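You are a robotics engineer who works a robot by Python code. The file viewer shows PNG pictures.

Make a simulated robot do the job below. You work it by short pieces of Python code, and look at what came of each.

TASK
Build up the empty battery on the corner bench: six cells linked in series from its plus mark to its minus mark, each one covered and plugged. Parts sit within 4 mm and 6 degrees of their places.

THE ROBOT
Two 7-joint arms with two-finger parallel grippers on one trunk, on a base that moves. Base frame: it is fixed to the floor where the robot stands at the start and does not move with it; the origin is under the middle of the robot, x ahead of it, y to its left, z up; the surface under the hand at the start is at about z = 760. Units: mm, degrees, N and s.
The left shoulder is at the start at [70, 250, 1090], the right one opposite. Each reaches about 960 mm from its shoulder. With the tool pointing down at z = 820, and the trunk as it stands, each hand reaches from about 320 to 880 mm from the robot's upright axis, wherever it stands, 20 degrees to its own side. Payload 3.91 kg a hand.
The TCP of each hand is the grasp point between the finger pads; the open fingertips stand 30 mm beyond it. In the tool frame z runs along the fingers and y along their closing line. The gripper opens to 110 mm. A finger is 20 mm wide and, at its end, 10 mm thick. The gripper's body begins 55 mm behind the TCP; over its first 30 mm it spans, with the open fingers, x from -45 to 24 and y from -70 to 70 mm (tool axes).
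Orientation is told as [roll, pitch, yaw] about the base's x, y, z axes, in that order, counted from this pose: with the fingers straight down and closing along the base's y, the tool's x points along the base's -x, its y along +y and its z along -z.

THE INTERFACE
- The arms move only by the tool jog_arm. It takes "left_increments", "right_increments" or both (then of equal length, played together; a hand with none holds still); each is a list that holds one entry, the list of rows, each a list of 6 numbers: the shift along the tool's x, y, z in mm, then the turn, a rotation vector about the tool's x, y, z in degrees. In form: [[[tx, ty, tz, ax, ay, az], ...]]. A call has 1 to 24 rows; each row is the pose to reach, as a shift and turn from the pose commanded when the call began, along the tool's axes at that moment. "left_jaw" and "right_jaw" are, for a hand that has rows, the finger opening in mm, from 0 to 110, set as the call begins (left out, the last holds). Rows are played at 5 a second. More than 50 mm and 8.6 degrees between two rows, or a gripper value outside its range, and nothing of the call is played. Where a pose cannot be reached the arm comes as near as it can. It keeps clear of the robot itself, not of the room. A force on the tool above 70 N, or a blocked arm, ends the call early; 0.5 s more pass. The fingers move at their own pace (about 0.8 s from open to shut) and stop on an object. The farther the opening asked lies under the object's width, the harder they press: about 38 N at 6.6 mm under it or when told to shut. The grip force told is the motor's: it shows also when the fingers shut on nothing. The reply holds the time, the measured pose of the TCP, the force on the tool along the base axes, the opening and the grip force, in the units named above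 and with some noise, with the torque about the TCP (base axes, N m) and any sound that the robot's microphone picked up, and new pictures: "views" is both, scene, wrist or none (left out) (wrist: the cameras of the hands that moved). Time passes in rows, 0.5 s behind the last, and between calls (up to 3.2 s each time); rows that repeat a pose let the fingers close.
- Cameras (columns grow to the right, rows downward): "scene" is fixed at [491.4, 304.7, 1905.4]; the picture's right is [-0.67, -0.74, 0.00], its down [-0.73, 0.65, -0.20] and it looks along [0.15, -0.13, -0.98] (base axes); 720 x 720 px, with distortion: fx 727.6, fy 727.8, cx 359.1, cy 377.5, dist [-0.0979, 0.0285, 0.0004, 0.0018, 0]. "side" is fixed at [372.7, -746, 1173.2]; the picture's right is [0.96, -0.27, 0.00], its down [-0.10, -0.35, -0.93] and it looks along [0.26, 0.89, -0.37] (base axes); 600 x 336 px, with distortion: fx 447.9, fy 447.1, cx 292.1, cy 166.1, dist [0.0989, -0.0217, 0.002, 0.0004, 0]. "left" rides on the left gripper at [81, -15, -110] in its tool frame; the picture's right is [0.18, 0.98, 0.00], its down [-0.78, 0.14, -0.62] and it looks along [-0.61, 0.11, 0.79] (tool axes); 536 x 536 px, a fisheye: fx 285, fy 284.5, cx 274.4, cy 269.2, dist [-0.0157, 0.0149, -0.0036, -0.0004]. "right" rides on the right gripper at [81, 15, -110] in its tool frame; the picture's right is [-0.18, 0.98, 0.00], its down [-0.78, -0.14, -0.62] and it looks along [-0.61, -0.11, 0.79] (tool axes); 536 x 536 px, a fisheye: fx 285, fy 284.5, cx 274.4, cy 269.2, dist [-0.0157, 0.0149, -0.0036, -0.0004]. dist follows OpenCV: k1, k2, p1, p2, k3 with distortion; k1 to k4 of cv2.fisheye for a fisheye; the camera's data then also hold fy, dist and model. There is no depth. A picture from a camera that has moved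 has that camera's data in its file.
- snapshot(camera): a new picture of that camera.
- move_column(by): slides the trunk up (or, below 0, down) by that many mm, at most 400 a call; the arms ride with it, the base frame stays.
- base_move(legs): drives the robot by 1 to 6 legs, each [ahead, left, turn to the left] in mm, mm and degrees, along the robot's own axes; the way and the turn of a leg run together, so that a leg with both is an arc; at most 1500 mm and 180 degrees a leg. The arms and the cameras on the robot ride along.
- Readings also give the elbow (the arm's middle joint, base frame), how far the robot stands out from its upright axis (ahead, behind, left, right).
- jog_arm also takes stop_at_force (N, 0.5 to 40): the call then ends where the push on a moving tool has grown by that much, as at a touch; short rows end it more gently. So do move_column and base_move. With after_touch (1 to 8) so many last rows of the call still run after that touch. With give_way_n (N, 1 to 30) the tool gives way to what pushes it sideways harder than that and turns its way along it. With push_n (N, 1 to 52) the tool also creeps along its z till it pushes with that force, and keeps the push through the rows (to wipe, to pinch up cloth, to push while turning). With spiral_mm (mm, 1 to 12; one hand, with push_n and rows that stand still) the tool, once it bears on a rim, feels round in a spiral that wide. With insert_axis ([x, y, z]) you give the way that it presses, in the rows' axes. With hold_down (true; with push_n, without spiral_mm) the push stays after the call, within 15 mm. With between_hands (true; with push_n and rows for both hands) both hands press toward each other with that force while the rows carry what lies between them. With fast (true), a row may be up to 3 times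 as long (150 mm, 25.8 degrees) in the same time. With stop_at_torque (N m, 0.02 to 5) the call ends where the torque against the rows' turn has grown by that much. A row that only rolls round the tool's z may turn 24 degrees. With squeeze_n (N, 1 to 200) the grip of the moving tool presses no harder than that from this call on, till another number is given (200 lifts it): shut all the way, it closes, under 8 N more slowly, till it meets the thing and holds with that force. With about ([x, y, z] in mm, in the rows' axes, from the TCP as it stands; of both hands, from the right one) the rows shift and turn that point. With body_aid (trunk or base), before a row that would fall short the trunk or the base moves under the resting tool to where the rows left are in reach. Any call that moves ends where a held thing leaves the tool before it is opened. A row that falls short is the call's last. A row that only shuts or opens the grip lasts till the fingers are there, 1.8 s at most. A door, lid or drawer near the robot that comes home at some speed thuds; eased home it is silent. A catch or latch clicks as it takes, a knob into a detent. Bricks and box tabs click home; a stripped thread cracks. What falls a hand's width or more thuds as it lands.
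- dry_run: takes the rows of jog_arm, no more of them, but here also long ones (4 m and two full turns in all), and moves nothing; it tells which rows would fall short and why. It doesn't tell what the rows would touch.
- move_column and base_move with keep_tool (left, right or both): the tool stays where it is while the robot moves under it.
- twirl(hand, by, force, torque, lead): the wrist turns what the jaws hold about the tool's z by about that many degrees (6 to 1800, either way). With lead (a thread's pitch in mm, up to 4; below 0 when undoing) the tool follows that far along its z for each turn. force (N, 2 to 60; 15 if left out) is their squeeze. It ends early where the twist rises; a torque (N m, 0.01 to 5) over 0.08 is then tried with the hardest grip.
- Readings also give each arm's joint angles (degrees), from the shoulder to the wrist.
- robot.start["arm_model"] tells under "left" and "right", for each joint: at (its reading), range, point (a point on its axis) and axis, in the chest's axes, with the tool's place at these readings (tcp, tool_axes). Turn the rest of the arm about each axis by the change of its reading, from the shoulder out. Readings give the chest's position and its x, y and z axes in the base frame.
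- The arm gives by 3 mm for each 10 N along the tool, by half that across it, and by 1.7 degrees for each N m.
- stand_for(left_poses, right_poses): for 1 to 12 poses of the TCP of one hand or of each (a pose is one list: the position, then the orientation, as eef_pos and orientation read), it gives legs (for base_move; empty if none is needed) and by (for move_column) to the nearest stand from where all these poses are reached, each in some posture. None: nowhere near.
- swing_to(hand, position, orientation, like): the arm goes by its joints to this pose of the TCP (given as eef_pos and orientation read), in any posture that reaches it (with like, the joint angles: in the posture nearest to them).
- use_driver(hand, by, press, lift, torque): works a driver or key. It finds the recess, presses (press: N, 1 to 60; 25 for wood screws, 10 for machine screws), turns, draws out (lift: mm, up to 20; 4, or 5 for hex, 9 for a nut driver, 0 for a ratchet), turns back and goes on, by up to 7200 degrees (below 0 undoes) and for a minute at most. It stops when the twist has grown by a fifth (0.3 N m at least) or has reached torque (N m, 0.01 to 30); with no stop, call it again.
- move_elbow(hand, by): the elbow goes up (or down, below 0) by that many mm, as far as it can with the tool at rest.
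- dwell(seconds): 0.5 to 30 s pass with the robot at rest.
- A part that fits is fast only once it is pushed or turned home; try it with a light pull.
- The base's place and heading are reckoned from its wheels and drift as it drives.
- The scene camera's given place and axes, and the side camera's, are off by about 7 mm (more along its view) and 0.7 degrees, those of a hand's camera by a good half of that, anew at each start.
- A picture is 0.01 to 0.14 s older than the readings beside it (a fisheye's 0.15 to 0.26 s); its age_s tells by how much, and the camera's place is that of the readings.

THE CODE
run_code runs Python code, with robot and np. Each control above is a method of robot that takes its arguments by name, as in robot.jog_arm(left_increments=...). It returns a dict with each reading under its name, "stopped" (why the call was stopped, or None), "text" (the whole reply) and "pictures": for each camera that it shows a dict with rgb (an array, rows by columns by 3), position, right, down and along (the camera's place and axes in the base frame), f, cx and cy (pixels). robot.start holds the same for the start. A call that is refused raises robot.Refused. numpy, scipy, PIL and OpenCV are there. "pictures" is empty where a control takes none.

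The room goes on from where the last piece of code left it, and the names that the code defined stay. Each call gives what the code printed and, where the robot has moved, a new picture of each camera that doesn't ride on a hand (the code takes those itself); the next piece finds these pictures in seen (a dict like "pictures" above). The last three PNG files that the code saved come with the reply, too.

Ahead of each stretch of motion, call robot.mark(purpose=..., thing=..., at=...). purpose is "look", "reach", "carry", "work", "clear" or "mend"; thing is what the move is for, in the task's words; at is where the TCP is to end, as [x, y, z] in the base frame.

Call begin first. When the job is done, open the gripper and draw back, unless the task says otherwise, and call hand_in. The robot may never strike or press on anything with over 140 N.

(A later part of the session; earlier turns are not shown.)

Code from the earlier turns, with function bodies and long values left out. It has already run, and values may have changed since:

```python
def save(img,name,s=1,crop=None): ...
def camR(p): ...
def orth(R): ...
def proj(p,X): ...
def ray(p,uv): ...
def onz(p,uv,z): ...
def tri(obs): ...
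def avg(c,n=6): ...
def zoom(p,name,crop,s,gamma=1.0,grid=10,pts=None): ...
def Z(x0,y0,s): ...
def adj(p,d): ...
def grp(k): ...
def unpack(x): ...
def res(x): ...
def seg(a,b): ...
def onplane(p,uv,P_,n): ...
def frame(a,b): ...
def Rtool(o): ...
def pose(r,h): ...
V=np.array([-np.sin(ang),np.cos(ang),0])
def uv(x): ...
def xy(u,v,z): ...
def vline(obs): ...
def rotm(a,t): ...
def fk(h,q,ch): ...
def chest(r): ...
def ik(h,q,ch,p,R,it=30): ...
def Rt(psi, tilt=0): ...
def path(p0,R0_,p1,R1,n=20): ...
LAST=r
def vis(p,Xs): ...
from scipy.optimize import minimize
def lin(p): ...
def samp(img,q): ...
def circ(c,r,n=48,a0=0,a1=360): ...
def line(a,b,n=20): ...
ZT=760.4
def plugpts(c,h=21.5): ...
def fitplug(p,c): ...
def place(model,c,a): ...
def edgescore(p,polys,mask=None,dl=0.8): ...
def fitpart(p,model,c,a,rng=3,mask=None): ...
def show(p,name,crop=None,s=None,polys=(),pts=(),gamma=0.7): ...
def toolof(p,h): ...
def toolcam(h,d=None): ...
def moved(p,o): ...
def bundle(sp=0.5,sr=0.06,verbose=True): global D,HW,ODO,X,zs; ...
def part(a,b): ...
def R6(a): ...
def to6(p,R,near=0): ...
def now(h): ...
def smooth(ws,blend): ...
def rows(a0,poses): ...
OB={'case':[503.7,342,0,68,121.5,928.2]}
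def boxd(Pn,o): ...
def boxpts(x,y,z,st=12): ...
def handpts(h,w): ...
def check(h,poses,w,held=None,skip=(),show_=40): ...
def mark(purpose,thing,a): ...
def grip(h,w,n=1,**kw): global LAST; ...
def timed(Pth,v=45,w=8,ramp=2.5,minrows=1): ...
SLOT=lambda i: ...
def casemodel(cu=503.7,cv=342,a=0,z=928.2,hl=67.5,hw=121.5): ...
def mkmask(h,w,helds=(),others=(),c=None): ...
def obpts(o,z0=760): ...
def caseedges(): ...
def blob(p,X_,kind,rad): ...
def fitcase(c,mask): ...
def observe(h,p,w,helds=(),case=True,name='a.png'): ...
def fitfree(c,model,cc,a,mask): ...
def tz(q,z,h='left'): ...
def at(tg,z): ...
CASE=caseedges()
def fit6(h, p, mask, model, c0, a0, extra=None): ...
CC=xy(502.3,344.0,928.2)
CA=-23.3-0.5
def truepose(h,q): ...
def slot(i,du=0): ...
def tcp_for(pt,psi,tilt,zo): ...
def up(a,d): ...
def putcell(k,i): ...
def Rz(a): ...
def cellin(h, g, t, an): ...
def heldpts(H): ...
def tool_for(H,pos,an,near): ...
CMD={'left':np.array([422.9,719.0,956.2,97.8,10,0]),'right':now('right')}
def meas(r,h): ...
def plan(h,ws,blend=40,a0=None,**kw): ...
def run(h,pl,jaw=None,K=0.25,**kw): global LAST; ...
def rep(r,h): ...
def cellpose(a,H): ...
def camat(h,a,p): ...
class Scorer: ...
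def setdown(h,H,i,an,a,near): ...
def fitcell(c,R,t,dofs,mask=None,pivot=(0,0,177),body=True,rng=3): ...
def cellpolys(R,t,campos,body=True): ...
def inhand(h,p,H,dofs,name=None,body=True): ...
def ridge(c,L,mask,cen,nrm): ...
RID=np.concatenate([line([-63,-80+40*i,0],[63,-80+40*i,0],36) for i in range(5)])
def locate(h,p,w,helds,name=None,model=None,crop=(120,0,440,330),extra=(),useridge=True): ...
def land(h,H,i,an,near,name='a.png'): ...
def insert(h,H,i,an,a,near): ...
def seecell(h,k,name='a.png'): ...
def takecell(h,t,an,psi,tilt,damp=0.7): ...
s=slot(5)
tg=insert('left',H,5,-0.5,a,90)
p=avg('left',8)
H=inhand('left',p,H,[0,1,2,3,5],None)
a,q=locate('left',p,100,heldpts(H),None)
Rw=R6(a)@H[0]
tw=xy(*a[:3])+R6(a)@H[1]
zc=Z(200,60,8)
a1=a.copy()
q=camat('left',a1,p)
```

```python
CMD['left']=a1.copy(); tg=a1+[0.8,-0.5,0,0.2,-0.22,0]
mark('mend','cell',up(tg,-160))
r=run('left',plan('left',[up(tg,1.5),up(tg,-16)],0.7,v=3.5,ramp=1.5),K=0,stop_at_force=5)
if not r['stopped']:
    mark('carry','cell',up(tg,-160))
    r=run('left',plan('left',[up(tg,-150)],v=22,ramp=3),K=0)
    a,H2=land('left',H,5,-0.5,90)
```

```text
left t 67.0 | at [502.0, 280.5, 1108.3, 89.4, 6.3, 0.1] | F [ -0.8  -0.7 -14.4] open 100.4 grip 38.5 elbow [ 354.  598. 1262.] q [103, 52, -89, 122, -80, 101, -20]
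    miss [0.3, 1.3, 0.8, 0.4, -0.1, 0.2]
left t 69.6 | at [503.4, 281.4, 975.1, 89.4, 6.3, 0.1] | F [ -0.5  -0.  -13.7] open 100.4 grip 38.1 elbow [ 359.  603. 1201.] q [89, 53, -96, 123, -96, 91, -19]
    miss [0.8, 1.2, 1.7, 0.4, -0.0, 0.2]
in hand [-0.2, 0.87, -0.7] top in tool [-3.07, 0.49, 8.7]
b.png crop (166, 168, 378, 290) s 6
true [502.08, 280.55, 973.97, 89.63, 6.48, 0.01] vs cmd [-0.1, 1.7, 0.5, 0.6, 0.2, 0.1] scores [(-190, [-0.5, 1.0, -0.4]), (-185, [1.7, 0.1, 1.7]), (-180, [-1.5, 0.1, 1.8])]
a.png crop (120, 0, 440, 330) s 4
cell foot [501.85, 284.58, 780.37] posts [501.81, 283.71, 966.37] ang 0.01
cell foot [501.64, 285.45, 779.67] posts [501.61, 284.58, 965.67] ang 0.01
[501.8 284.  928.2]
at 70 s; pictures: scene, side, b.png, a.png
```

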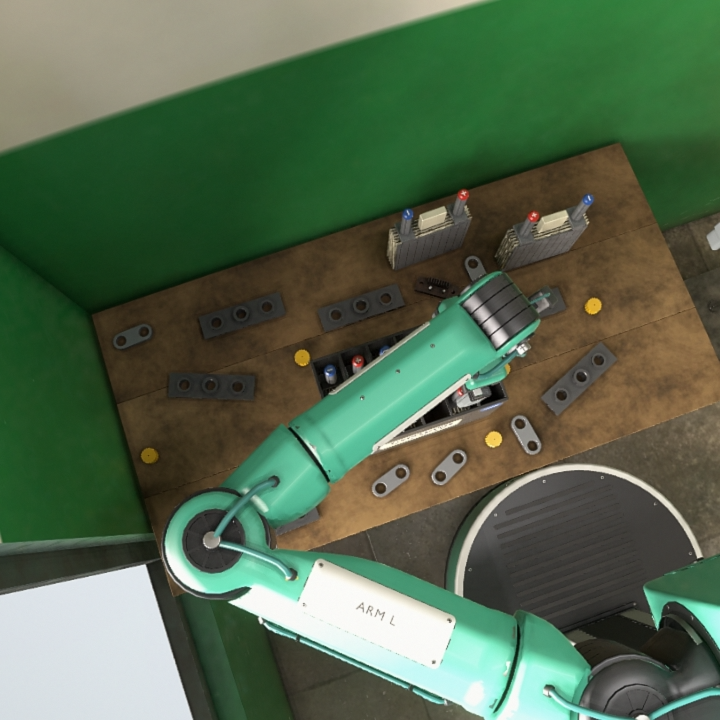

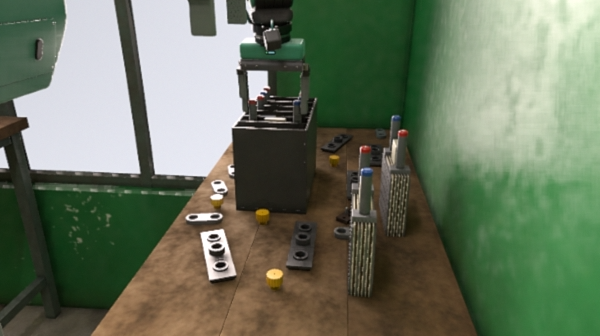

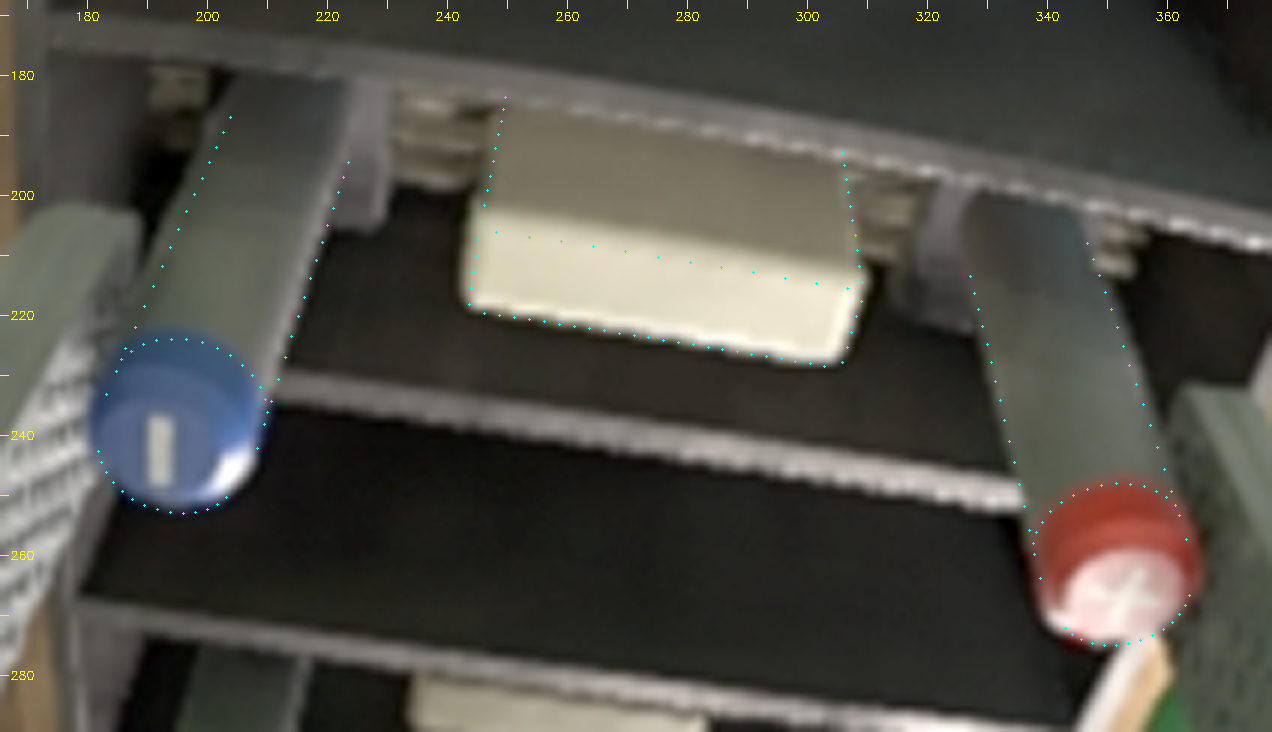

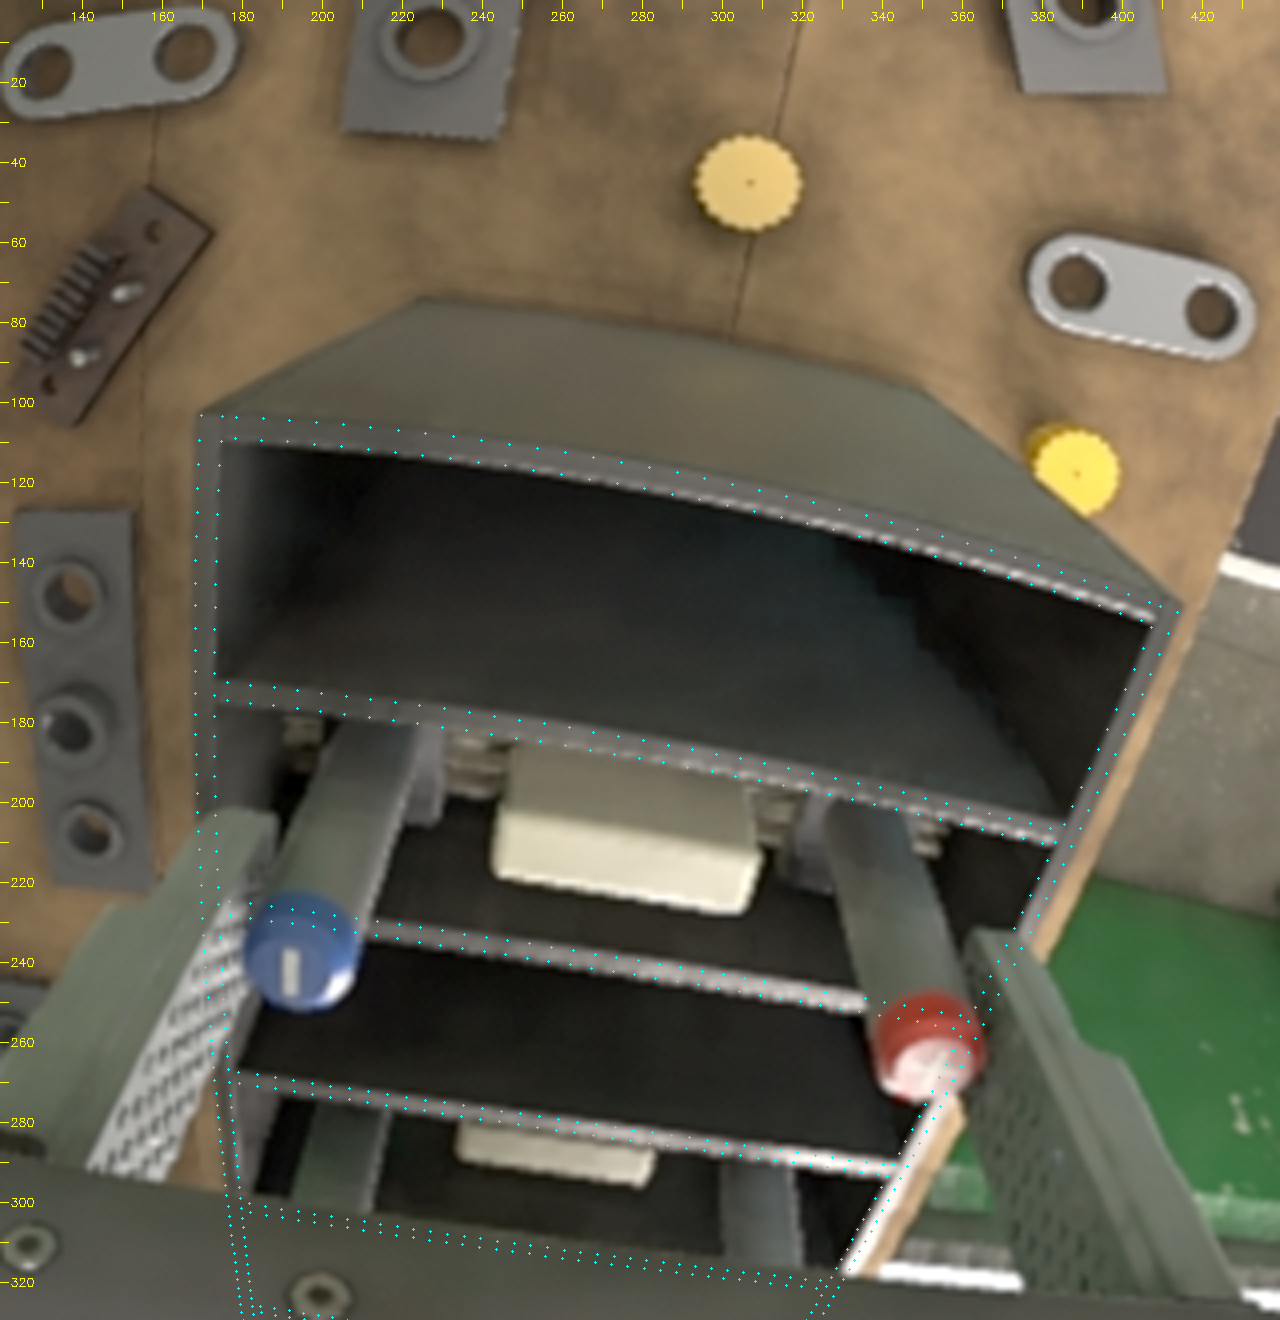

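```python
r=setdown('left',H,5,-0.5,a,90)
putcell('C',5)
m,an=part('Br','Bb'); m=uv(m); gB=tcp_for([m[0]-1,m[1],ZT+172],2.2,0,20)
a0=CMD['left']; w1=up(a0,55); pl=plan('left',[w1,up(gB,75),up(gB,50)],[30,25])
b=check('left',np.r_[pl[1][2:],[gB]],110)
if r['stopped'] and 960<a0[2]<966 and min(d for k,d in b.items() if k[0]!='fing')>8:
    mark('clear','cell',w1); r=grip('left',110)
    mark('reach','cell',gB); r=run('left',pl); t,an=seecell('left','B','b.png')
```

```text
left t 71.9 | at [503.1, 281.7, 963.3, 88.8, 6.1, -0.0] | F [  0.2   0.6 -11.9] open 100.4 grip 38.1 elbow [ 359.  602. 1197.] q [88, 53, -96, 123, -98, 90, -20]
    ["stopped in row 9 (left hand): the force on the tool changed by as much as was asked; the commanded pose now lies on the row's line, as far along as the tool got"]
    miss [1.1, 0.6, 6.6, -0.2, -0.2, -0.1]
true [503.46, 280.94, 962.82, 88.76, 6.48, -0.02] vs cmd [1.5, 0.4, 0.2, -0.4, 0.1, -0.0] scores [(-154, [0.9, 0.1, 0.2]), (-152, [0.8, -3.2, -0.4]), (-145, [3.0, -1.1, 2.3])]
a.png crop (120, 0, 440, 330) s 4
cell foot [503.19, 284.97, 769.22] posts [503.24, 284.11, 955.22] ang -0.85
[501.8 284.  928.2]
left 15 rows; ik err 0.0 q end [  86.   29.  -93.   75.  -92.   84. -132.] j6 max 93 j7 -132..-29 elbow [ 458.  473. 1181.]
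  near: {'fing/Bp': 3, 'wrist/back': 22, 'fing/Cp': 32, 'body/back': 34}
left t 72.8 | at [503.1, 281.1, 963.4, 88.8, 6.1, -0.1] | F [-1.  -0.5  0.8] open 110.0 grip 0.1 elbow [ 355.  599. 1195.] q [88, 53, -96, 123, -98, 90, -20]
    ['left_mean force: [-0.02, -0.03, -2.64]']
left t 77.0 | at [729.0, 222.3, 1003.0, 2.3, 0.1, 0.2] | F [ 0.8 -0.1 -1.1] open 110.0 grip 0.0 elbow [ 456.  478. 1203.] q [89, 30, -90, 77, -90, 89, -131]
    miss [0.1, -0.9, 0.4, 0.1, 0.0, 0.3]
B at [730.33, 222.52, 762.63] ang 92.34 shift [-0.08, -0.56, 2.23, 0.26] now-cmd [0.2, -0.1, 0.5, 0.1, 0.0, 0.2]
b.png crop (185, 112, 362, 247) s 7
at 77 s; pictures: scene, side, a.png, b.png
```

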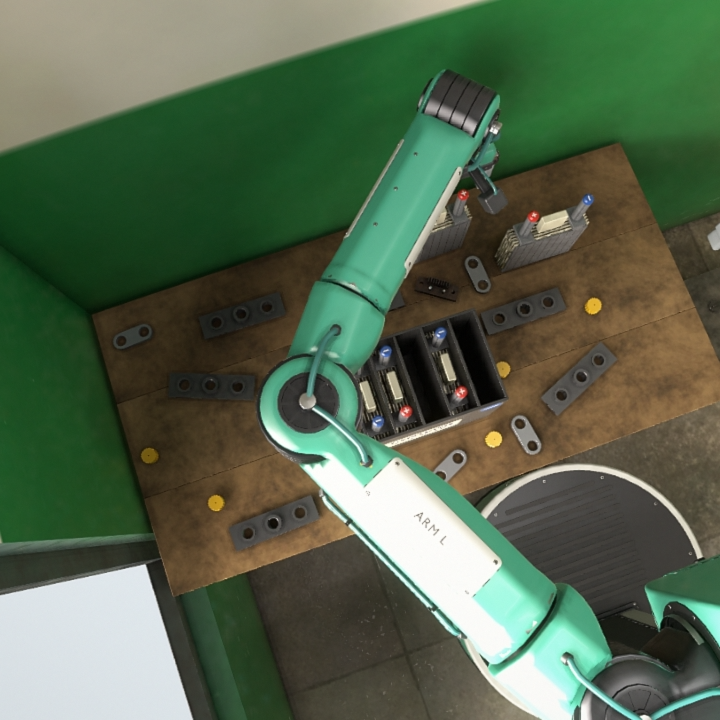

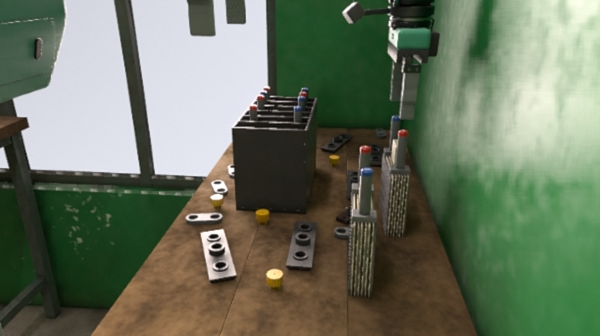

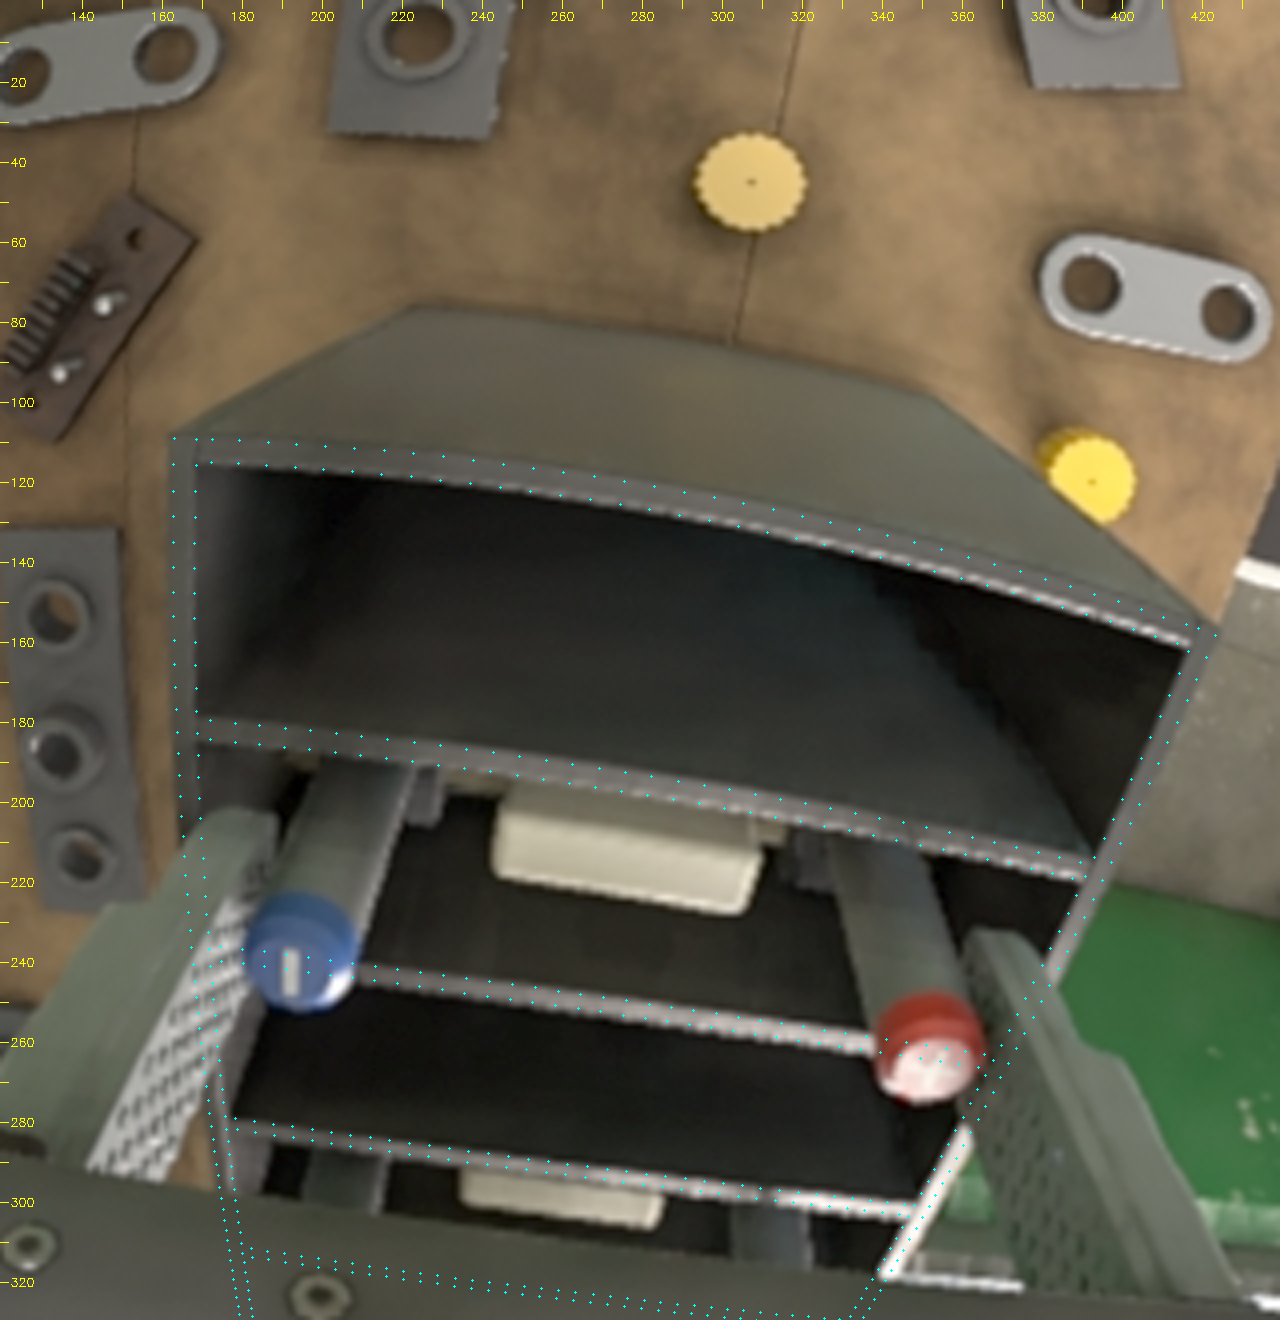

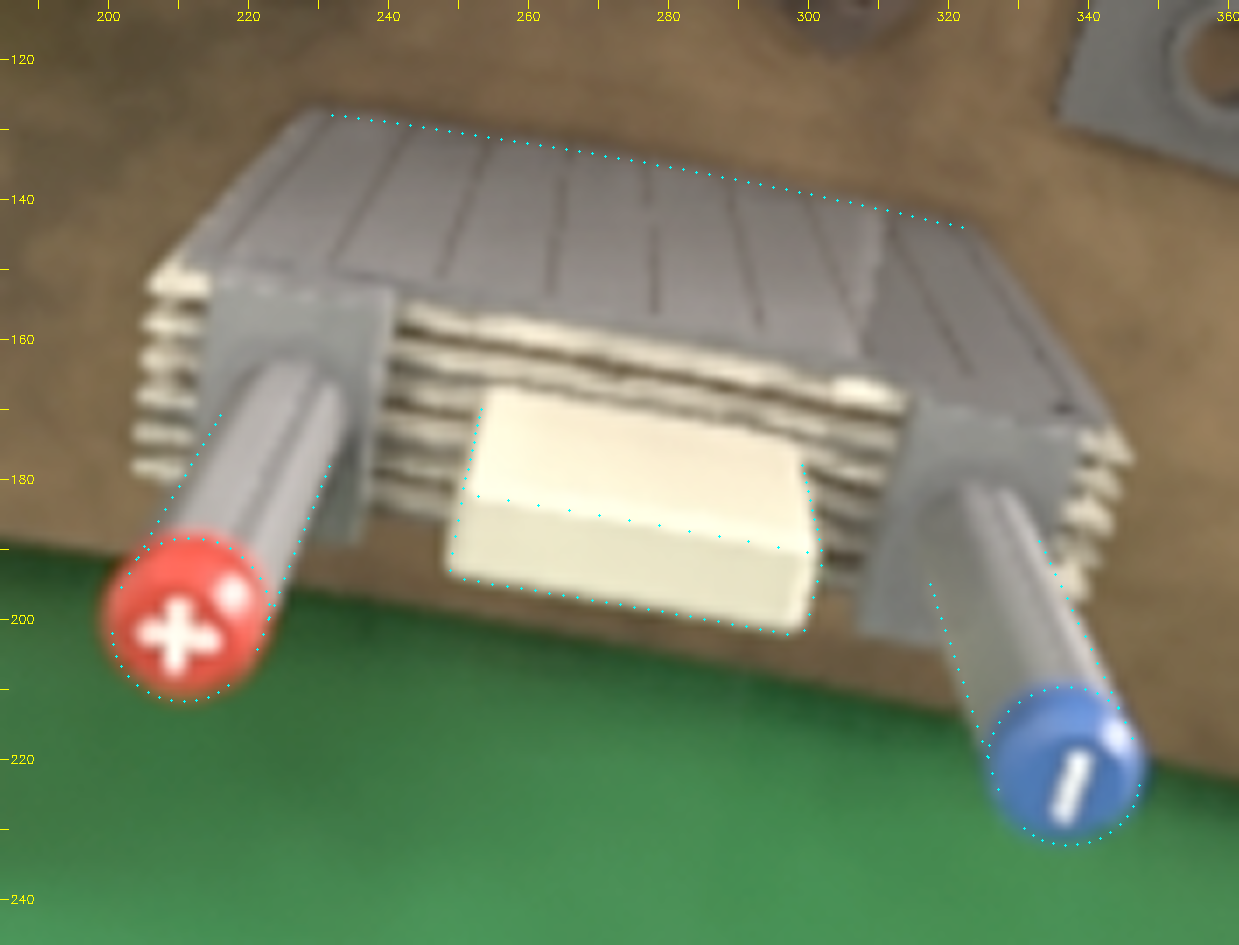

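```python
def locate(h,p,w,helds,name=None,model=None,crop=(120,0,440,330),extra=(),useridge=True,mask=None):
    m_=meas(LAST,h); a0=(m_+CMD[h])/2; c=camat(h,a0,p)
    others=[obpts(o,930) for n,o in OB.items() if o[5]>950]
    if mask is None: mask=mkmask(h,w,helds,others,c)
    polys=place(CASE if model is None else model,CC,CA)+list(extra)
    S=Scorer(p,polys,mask); S.fix(c); Lg=S.L.mean(2); cen=place([RID],CC,CA)[0]
    f=lambda x:-S(camat(h,a0+x,p))+0.5*((x[4:6]/0.15)**2).sum()+0.5*(x[2]/1.2)**2
    f2=lambda x:f(x)-(1.5*ridge(camat(h,a0+x,p),Lg,mask,cen,V*2.8) if useridge else 0)+1.0*(x[:2]**2).sum()
    g=np.arange(-3,3.1,.6); cand=sorted((f2(np.array([i,j,k,0,0,0.])),i,j,k) for i in g for j in g for k in(-1.5,0,1.5))
    out=[]; st=[]
    for b in cand:
        x=np.array([*b[1:],0,0,0.])
        if any(np.abs(x-y)[:2].max()<1.6 for y in st): continue
        st.append(x)
        for it in range(2): x=minimize(f,x,method='Nelder-Mead',options=dict(initial_simplex=x+np.r_[np.zeros((1,6)),np.diag([.4,.4,.6,.3,.1,.1])],xatol=.02,fatol=.01,maxfev=600)).x
        out.append((f2(x),x))
        if len(st)==3: break
    out.sort(key=lambda t:t[0]); a=a0+out[0][1]; q=camat(h,a,p)
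    print('true',a.round(2).tolist(),'vs cmd',(a-CMD[h]).round(1).tolist(),'scores',[(int(o[0]),o[1][:3].round(1).tolist()) for o in out])
    if name: show(q,name,crop,4,polys)
    return a,q
t[2]=ZT+1; H=takecell('left',t,an,2.3,0)
s=slot(4); pre=tool_for(H,[s[0],s[1],944],179.5,90)
a0=CMD['left']; w1=up(a0,80); w1[0]-=5; w2=np.array([690,240,pre[2]+26,10,0,0])
pl=plan('left',[w1,w2,up(pre,26),pre],[50,50,14],v=40,ramp=4)
b=check('left',pl[1],100,np.concatenate(heldpts(H)),skip=('B','Bp'))
if min(d for k,d in b.items() if k[1]!='table')>7 and 99<LAST['left_opening']<102:
    mark('carry','cell',up(pre,-176)); r=run('left',pl)
    p=avg('left',6); H=inhand('left',p,H,[0,1,2,3,5],'a.png'); a,q=locate('left',p,100,heldpts(H),'b.png'); cellpose(a,H); print(s)
```

```text
left t 78.0 | at [731.5, 222.0, 953.8, 2.3, 0.0, 0.3] | F [-0.1 -0.5 -0.4] open 110.0 grip 0.2 elbow [ 458.  474. 1183.] q [86, 30, -93, 75, -92, 84, -132]
    miss [1.2, -0.5, 1.2, 0.1, -0.0, 0.3]
left t 79.0 | at [731.5, 221.5, 954.0, 2.3, -0.0, 0.3] | F [ 0.   0.2 -0.3] open 100.6 grip 38.0 elbow [ 454.  474. 1185.] q [86, 30, -93, 75, -92, 84, -132]
    ['left_mean force: [-0.44, -0.28, -0.07]']
in hand [0.24, 1.13, 0.51, -0.07] top in tool [1.13, 0.23, 5.49]
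c.png crop (164, 118, 382, 289) s 5
left 21 rows; ik err 0.0 q end [106.  61. -90. 120. -76.  98. -30.] j6 max 101 j7 -132..-30 elbow [ 306.  633. 1266.]
  near: {'held/table': 6, 'held/Cp': 15, 'held/Ep': 15, 'held/case': 16, 'wrist/back': 22, 'held/stray': 24, 'body/back': 33}
left t 84.2 | at [500.6, 325.8, 1134.0, 89.2, -0.2, 0.1] | F [  0.4  -0.6 -14.2] open 100.6 grip 37.8 elbow [ 304.  635. 1263.] q [106, 61, -89, 121, -75, 98, -29]
    miss [-2.0, 0.7, -1.6, -0.3, -0.2, 0.1]
in hand [0.17, -0.83, -0.92, 0.63, -0.01] top in tool [0.21, 0.4, 6.41]
a.png crop (165, 117, 381, 289) s 6
true [500.81, 325.51, 1134.75, 89.44, -0.13, 0.08] vs cmd [-1.1, 0.2, -0.3, -0.0, -0.1, 0.1] scores [(-233, [-0.3, -0.0, 0.2]), (-233, [-0.3, -0.1, 0.3]), (-233, [-0.3, -0.1, 0.2])]
b.png crop (120, 0, 440, 330) s 4
cell foot [500.64, 322.81, 942.35] posts [500.41, 325.29, 1128.33] ang 179.40
[502.1 324.  928.2]
at 84 s; pictures: scene, side, c.png, a.png, b.png
```

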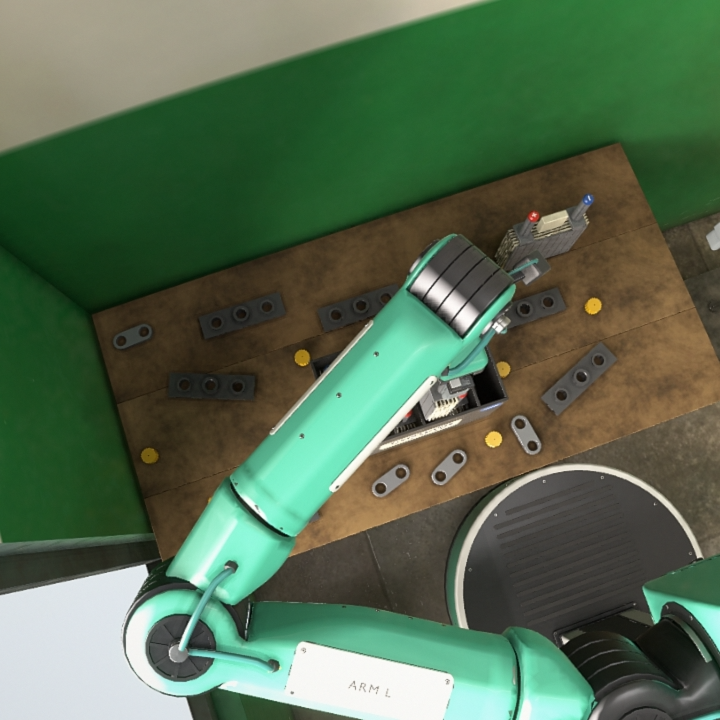

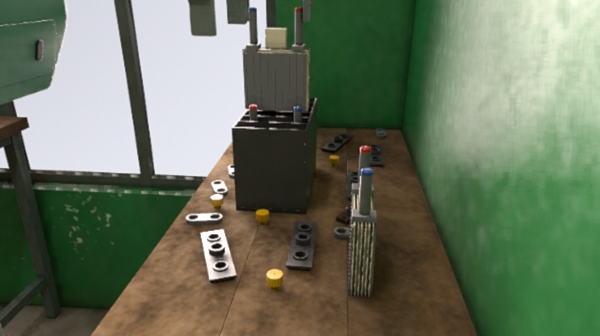

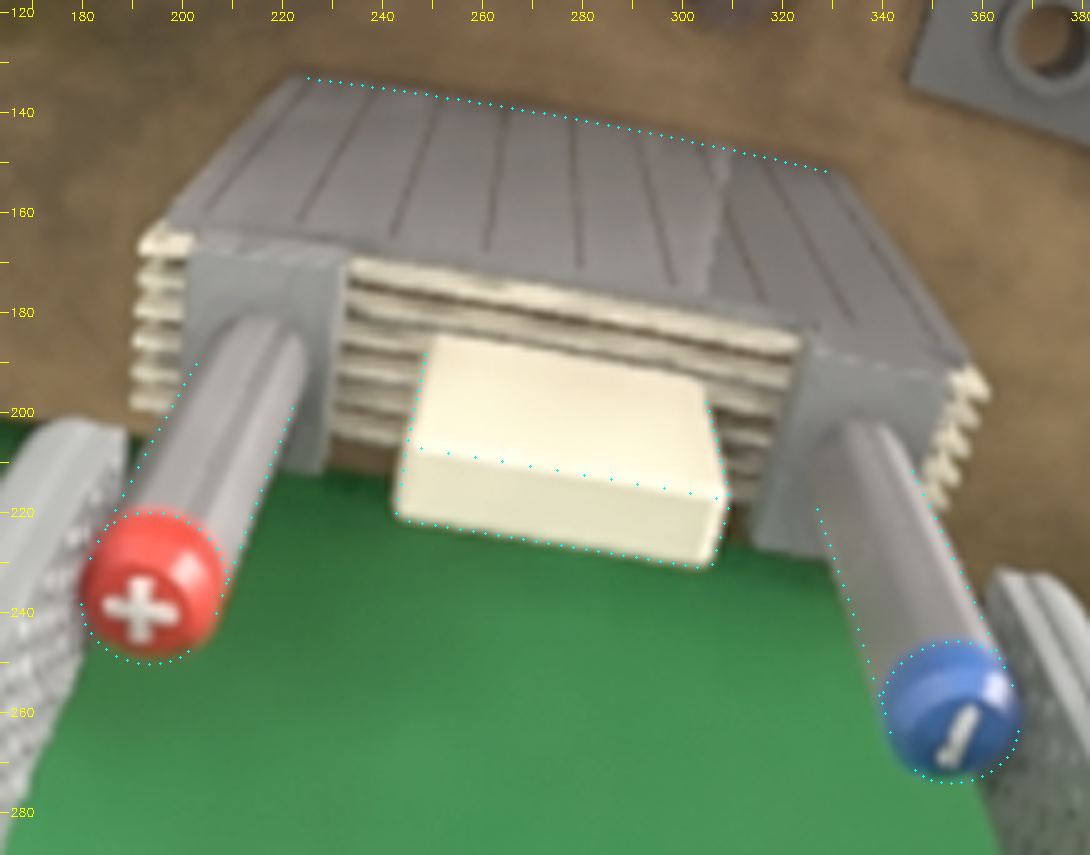

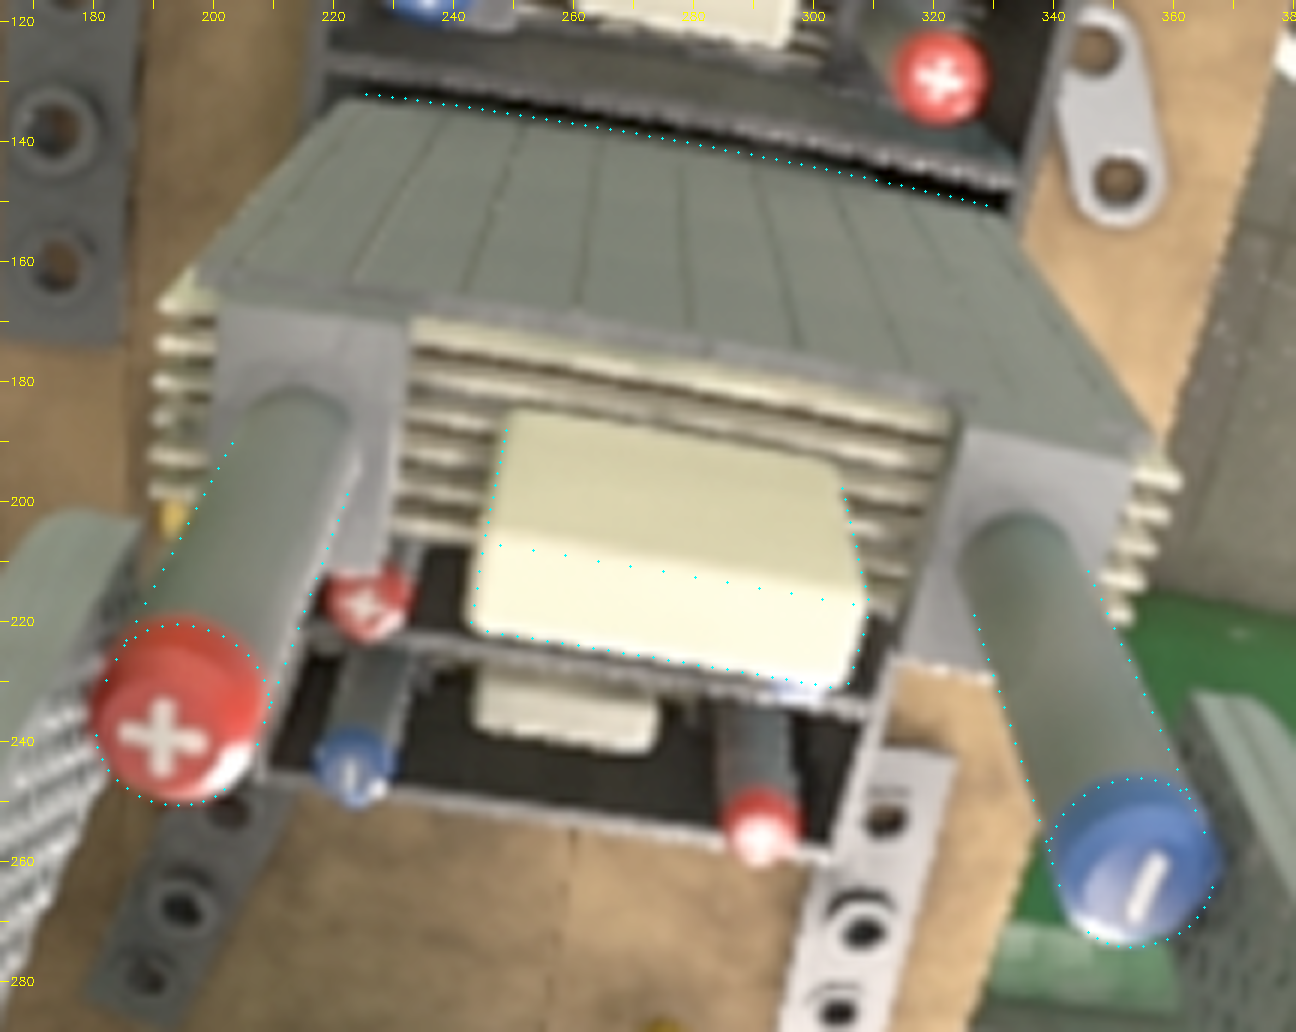

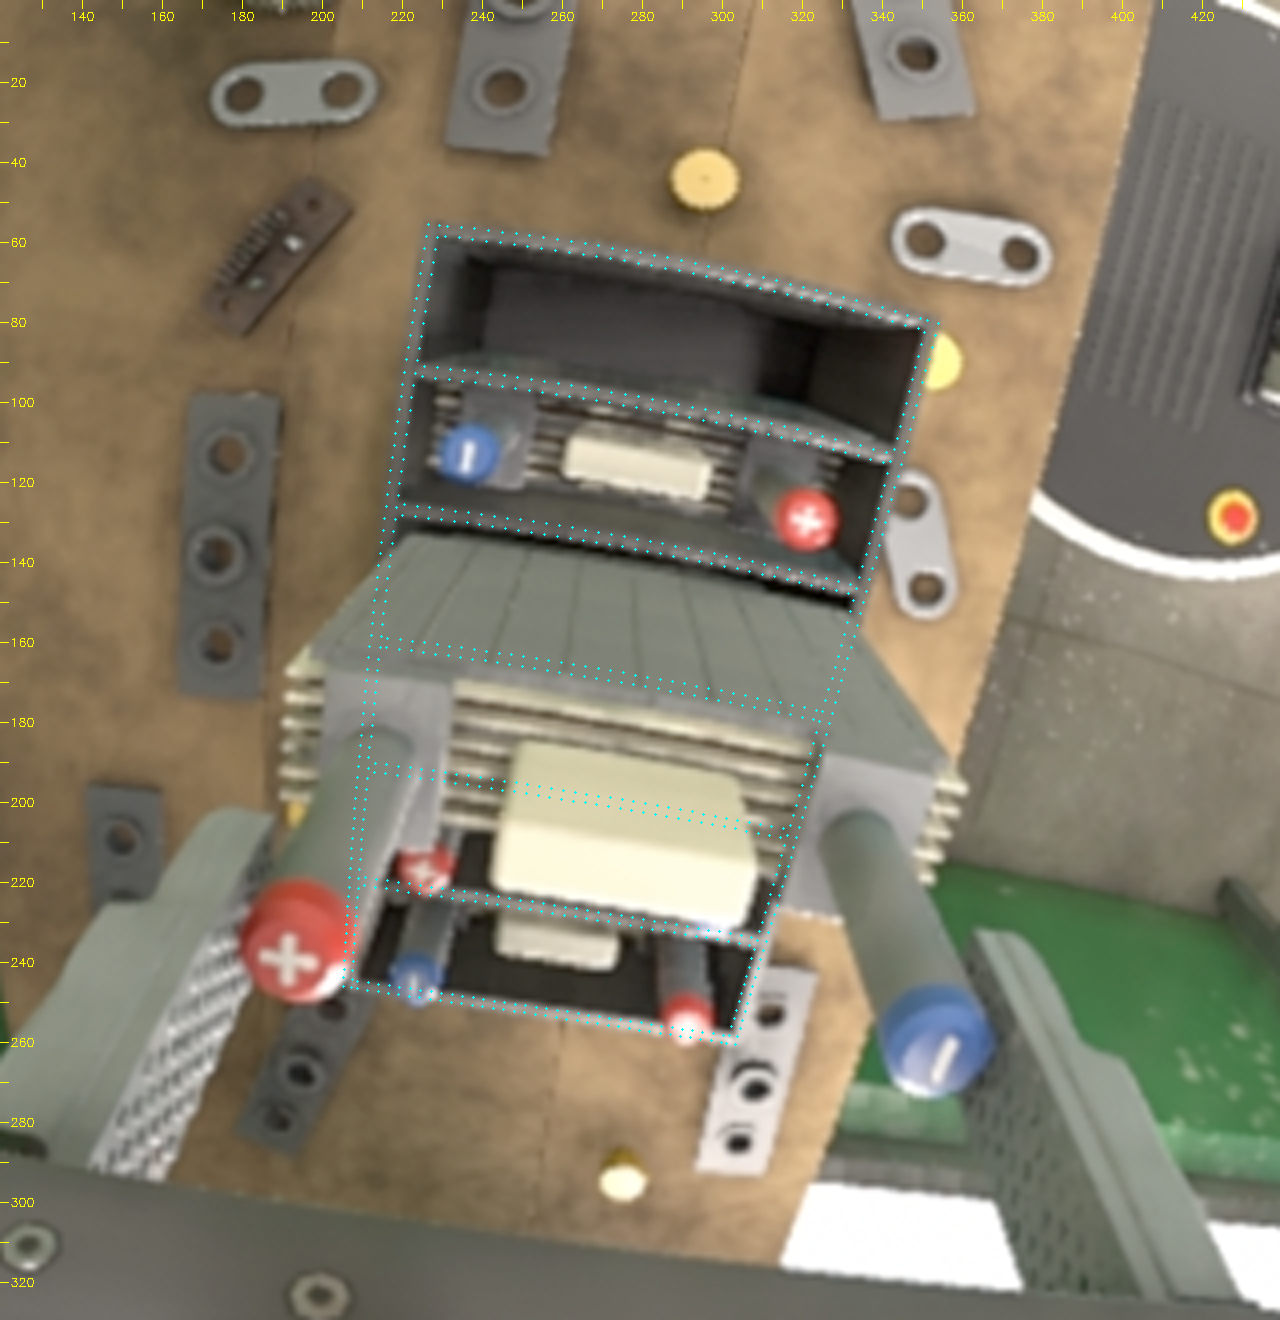

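```python
def edgescore(p,polys,mask=None,dl=0.8):
    F=lin(p); tot=0
    for P_ in polys:
        q=proj(p,P_); t=np.gradient(q,axis=0); t/=np.linalg.norm(t,axis=1)[:,None]+1e-9; n=t[:,::-1]*[1,-1]
        g=np.linalg.norm(samp(F,q+dl*n)-samp(F,q-dl*n),axis=1)/100
        if mask is not None: g=g*samp(mask,q)
        tot+=np.sqrt(g+0.02).sum()
    return tot
H=inhand('left',p,H,[0,1,2,3,5],'c.png'); cellpose(a,H)
tg=insert('left',H,4,179.5,a,90)
if tg is not None: a,H2=land('left',H,4,179.5,90)
```

```text
in hand [-0.05, 0.11, -0.24, -0.39, -0.1] top in tool [0.39, 0.36, 6.65]
c.png crop (165, 117, 381, 289) s 6
cell foot [500.7, 323.89, 942.1] posts [500.46, 325.11, 1128.1] ang 179.30
left t 86.0 | at [501.8, 326.1, 1109.4, 89.9, 0.1, 0.1] | F [  0.8  -0.5 -14. ] open 100.6 grip 37.7 elbow [ 303.  636. 1254.] q [104, 61, -90, 122, -78, 96, -29]
    miss [0.4, 1.3, 0.1, 0.2, -0.1, 0.1]
left t 88.4 | at [502.0, 325.3, 973.0, 89.8, 0.1, -0.2] | F [ -0.5  -0.4 -14.6] open 100.6 grip 38.3 elbow [ 308.  639. 1210.] q [91, 62, -98, 123, -94, 84, -28]
    miss [0.1, 0.8, 0.3, 0.2, -0.2, -0.2]
in hand [-0.11, -0.06, 0.06] top in tool [0.32, 0.25, 6.59]
b.png crop (165, 173, 381, 289) s 6
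true [502.68, 325.4, 971.65, 89.82, 0.13, -0.06] vs cmd [0.3, 1.0, -0.2, 0.2, -0.1, -0.1] scores [(-196, [0.3, 0.6, -0.4]), (-175, [0.4, -2.4, -0.3]), (-169, [-3.2, 0.7, -0.4])]
a.png crop (120, 0, 440, 330) s 4
cell foot [502.12, 324.65, 779.0] posts [502.32, 325.03, 965.0] ang 179.69
cell foot [502.23, 324.71, 779.06] posts [502.42, 325.09, 965.06] ang 179.69
[502.1 324.  928.2]
at 88 s; pictures: scene, side, c.png, b.png, a.png
```

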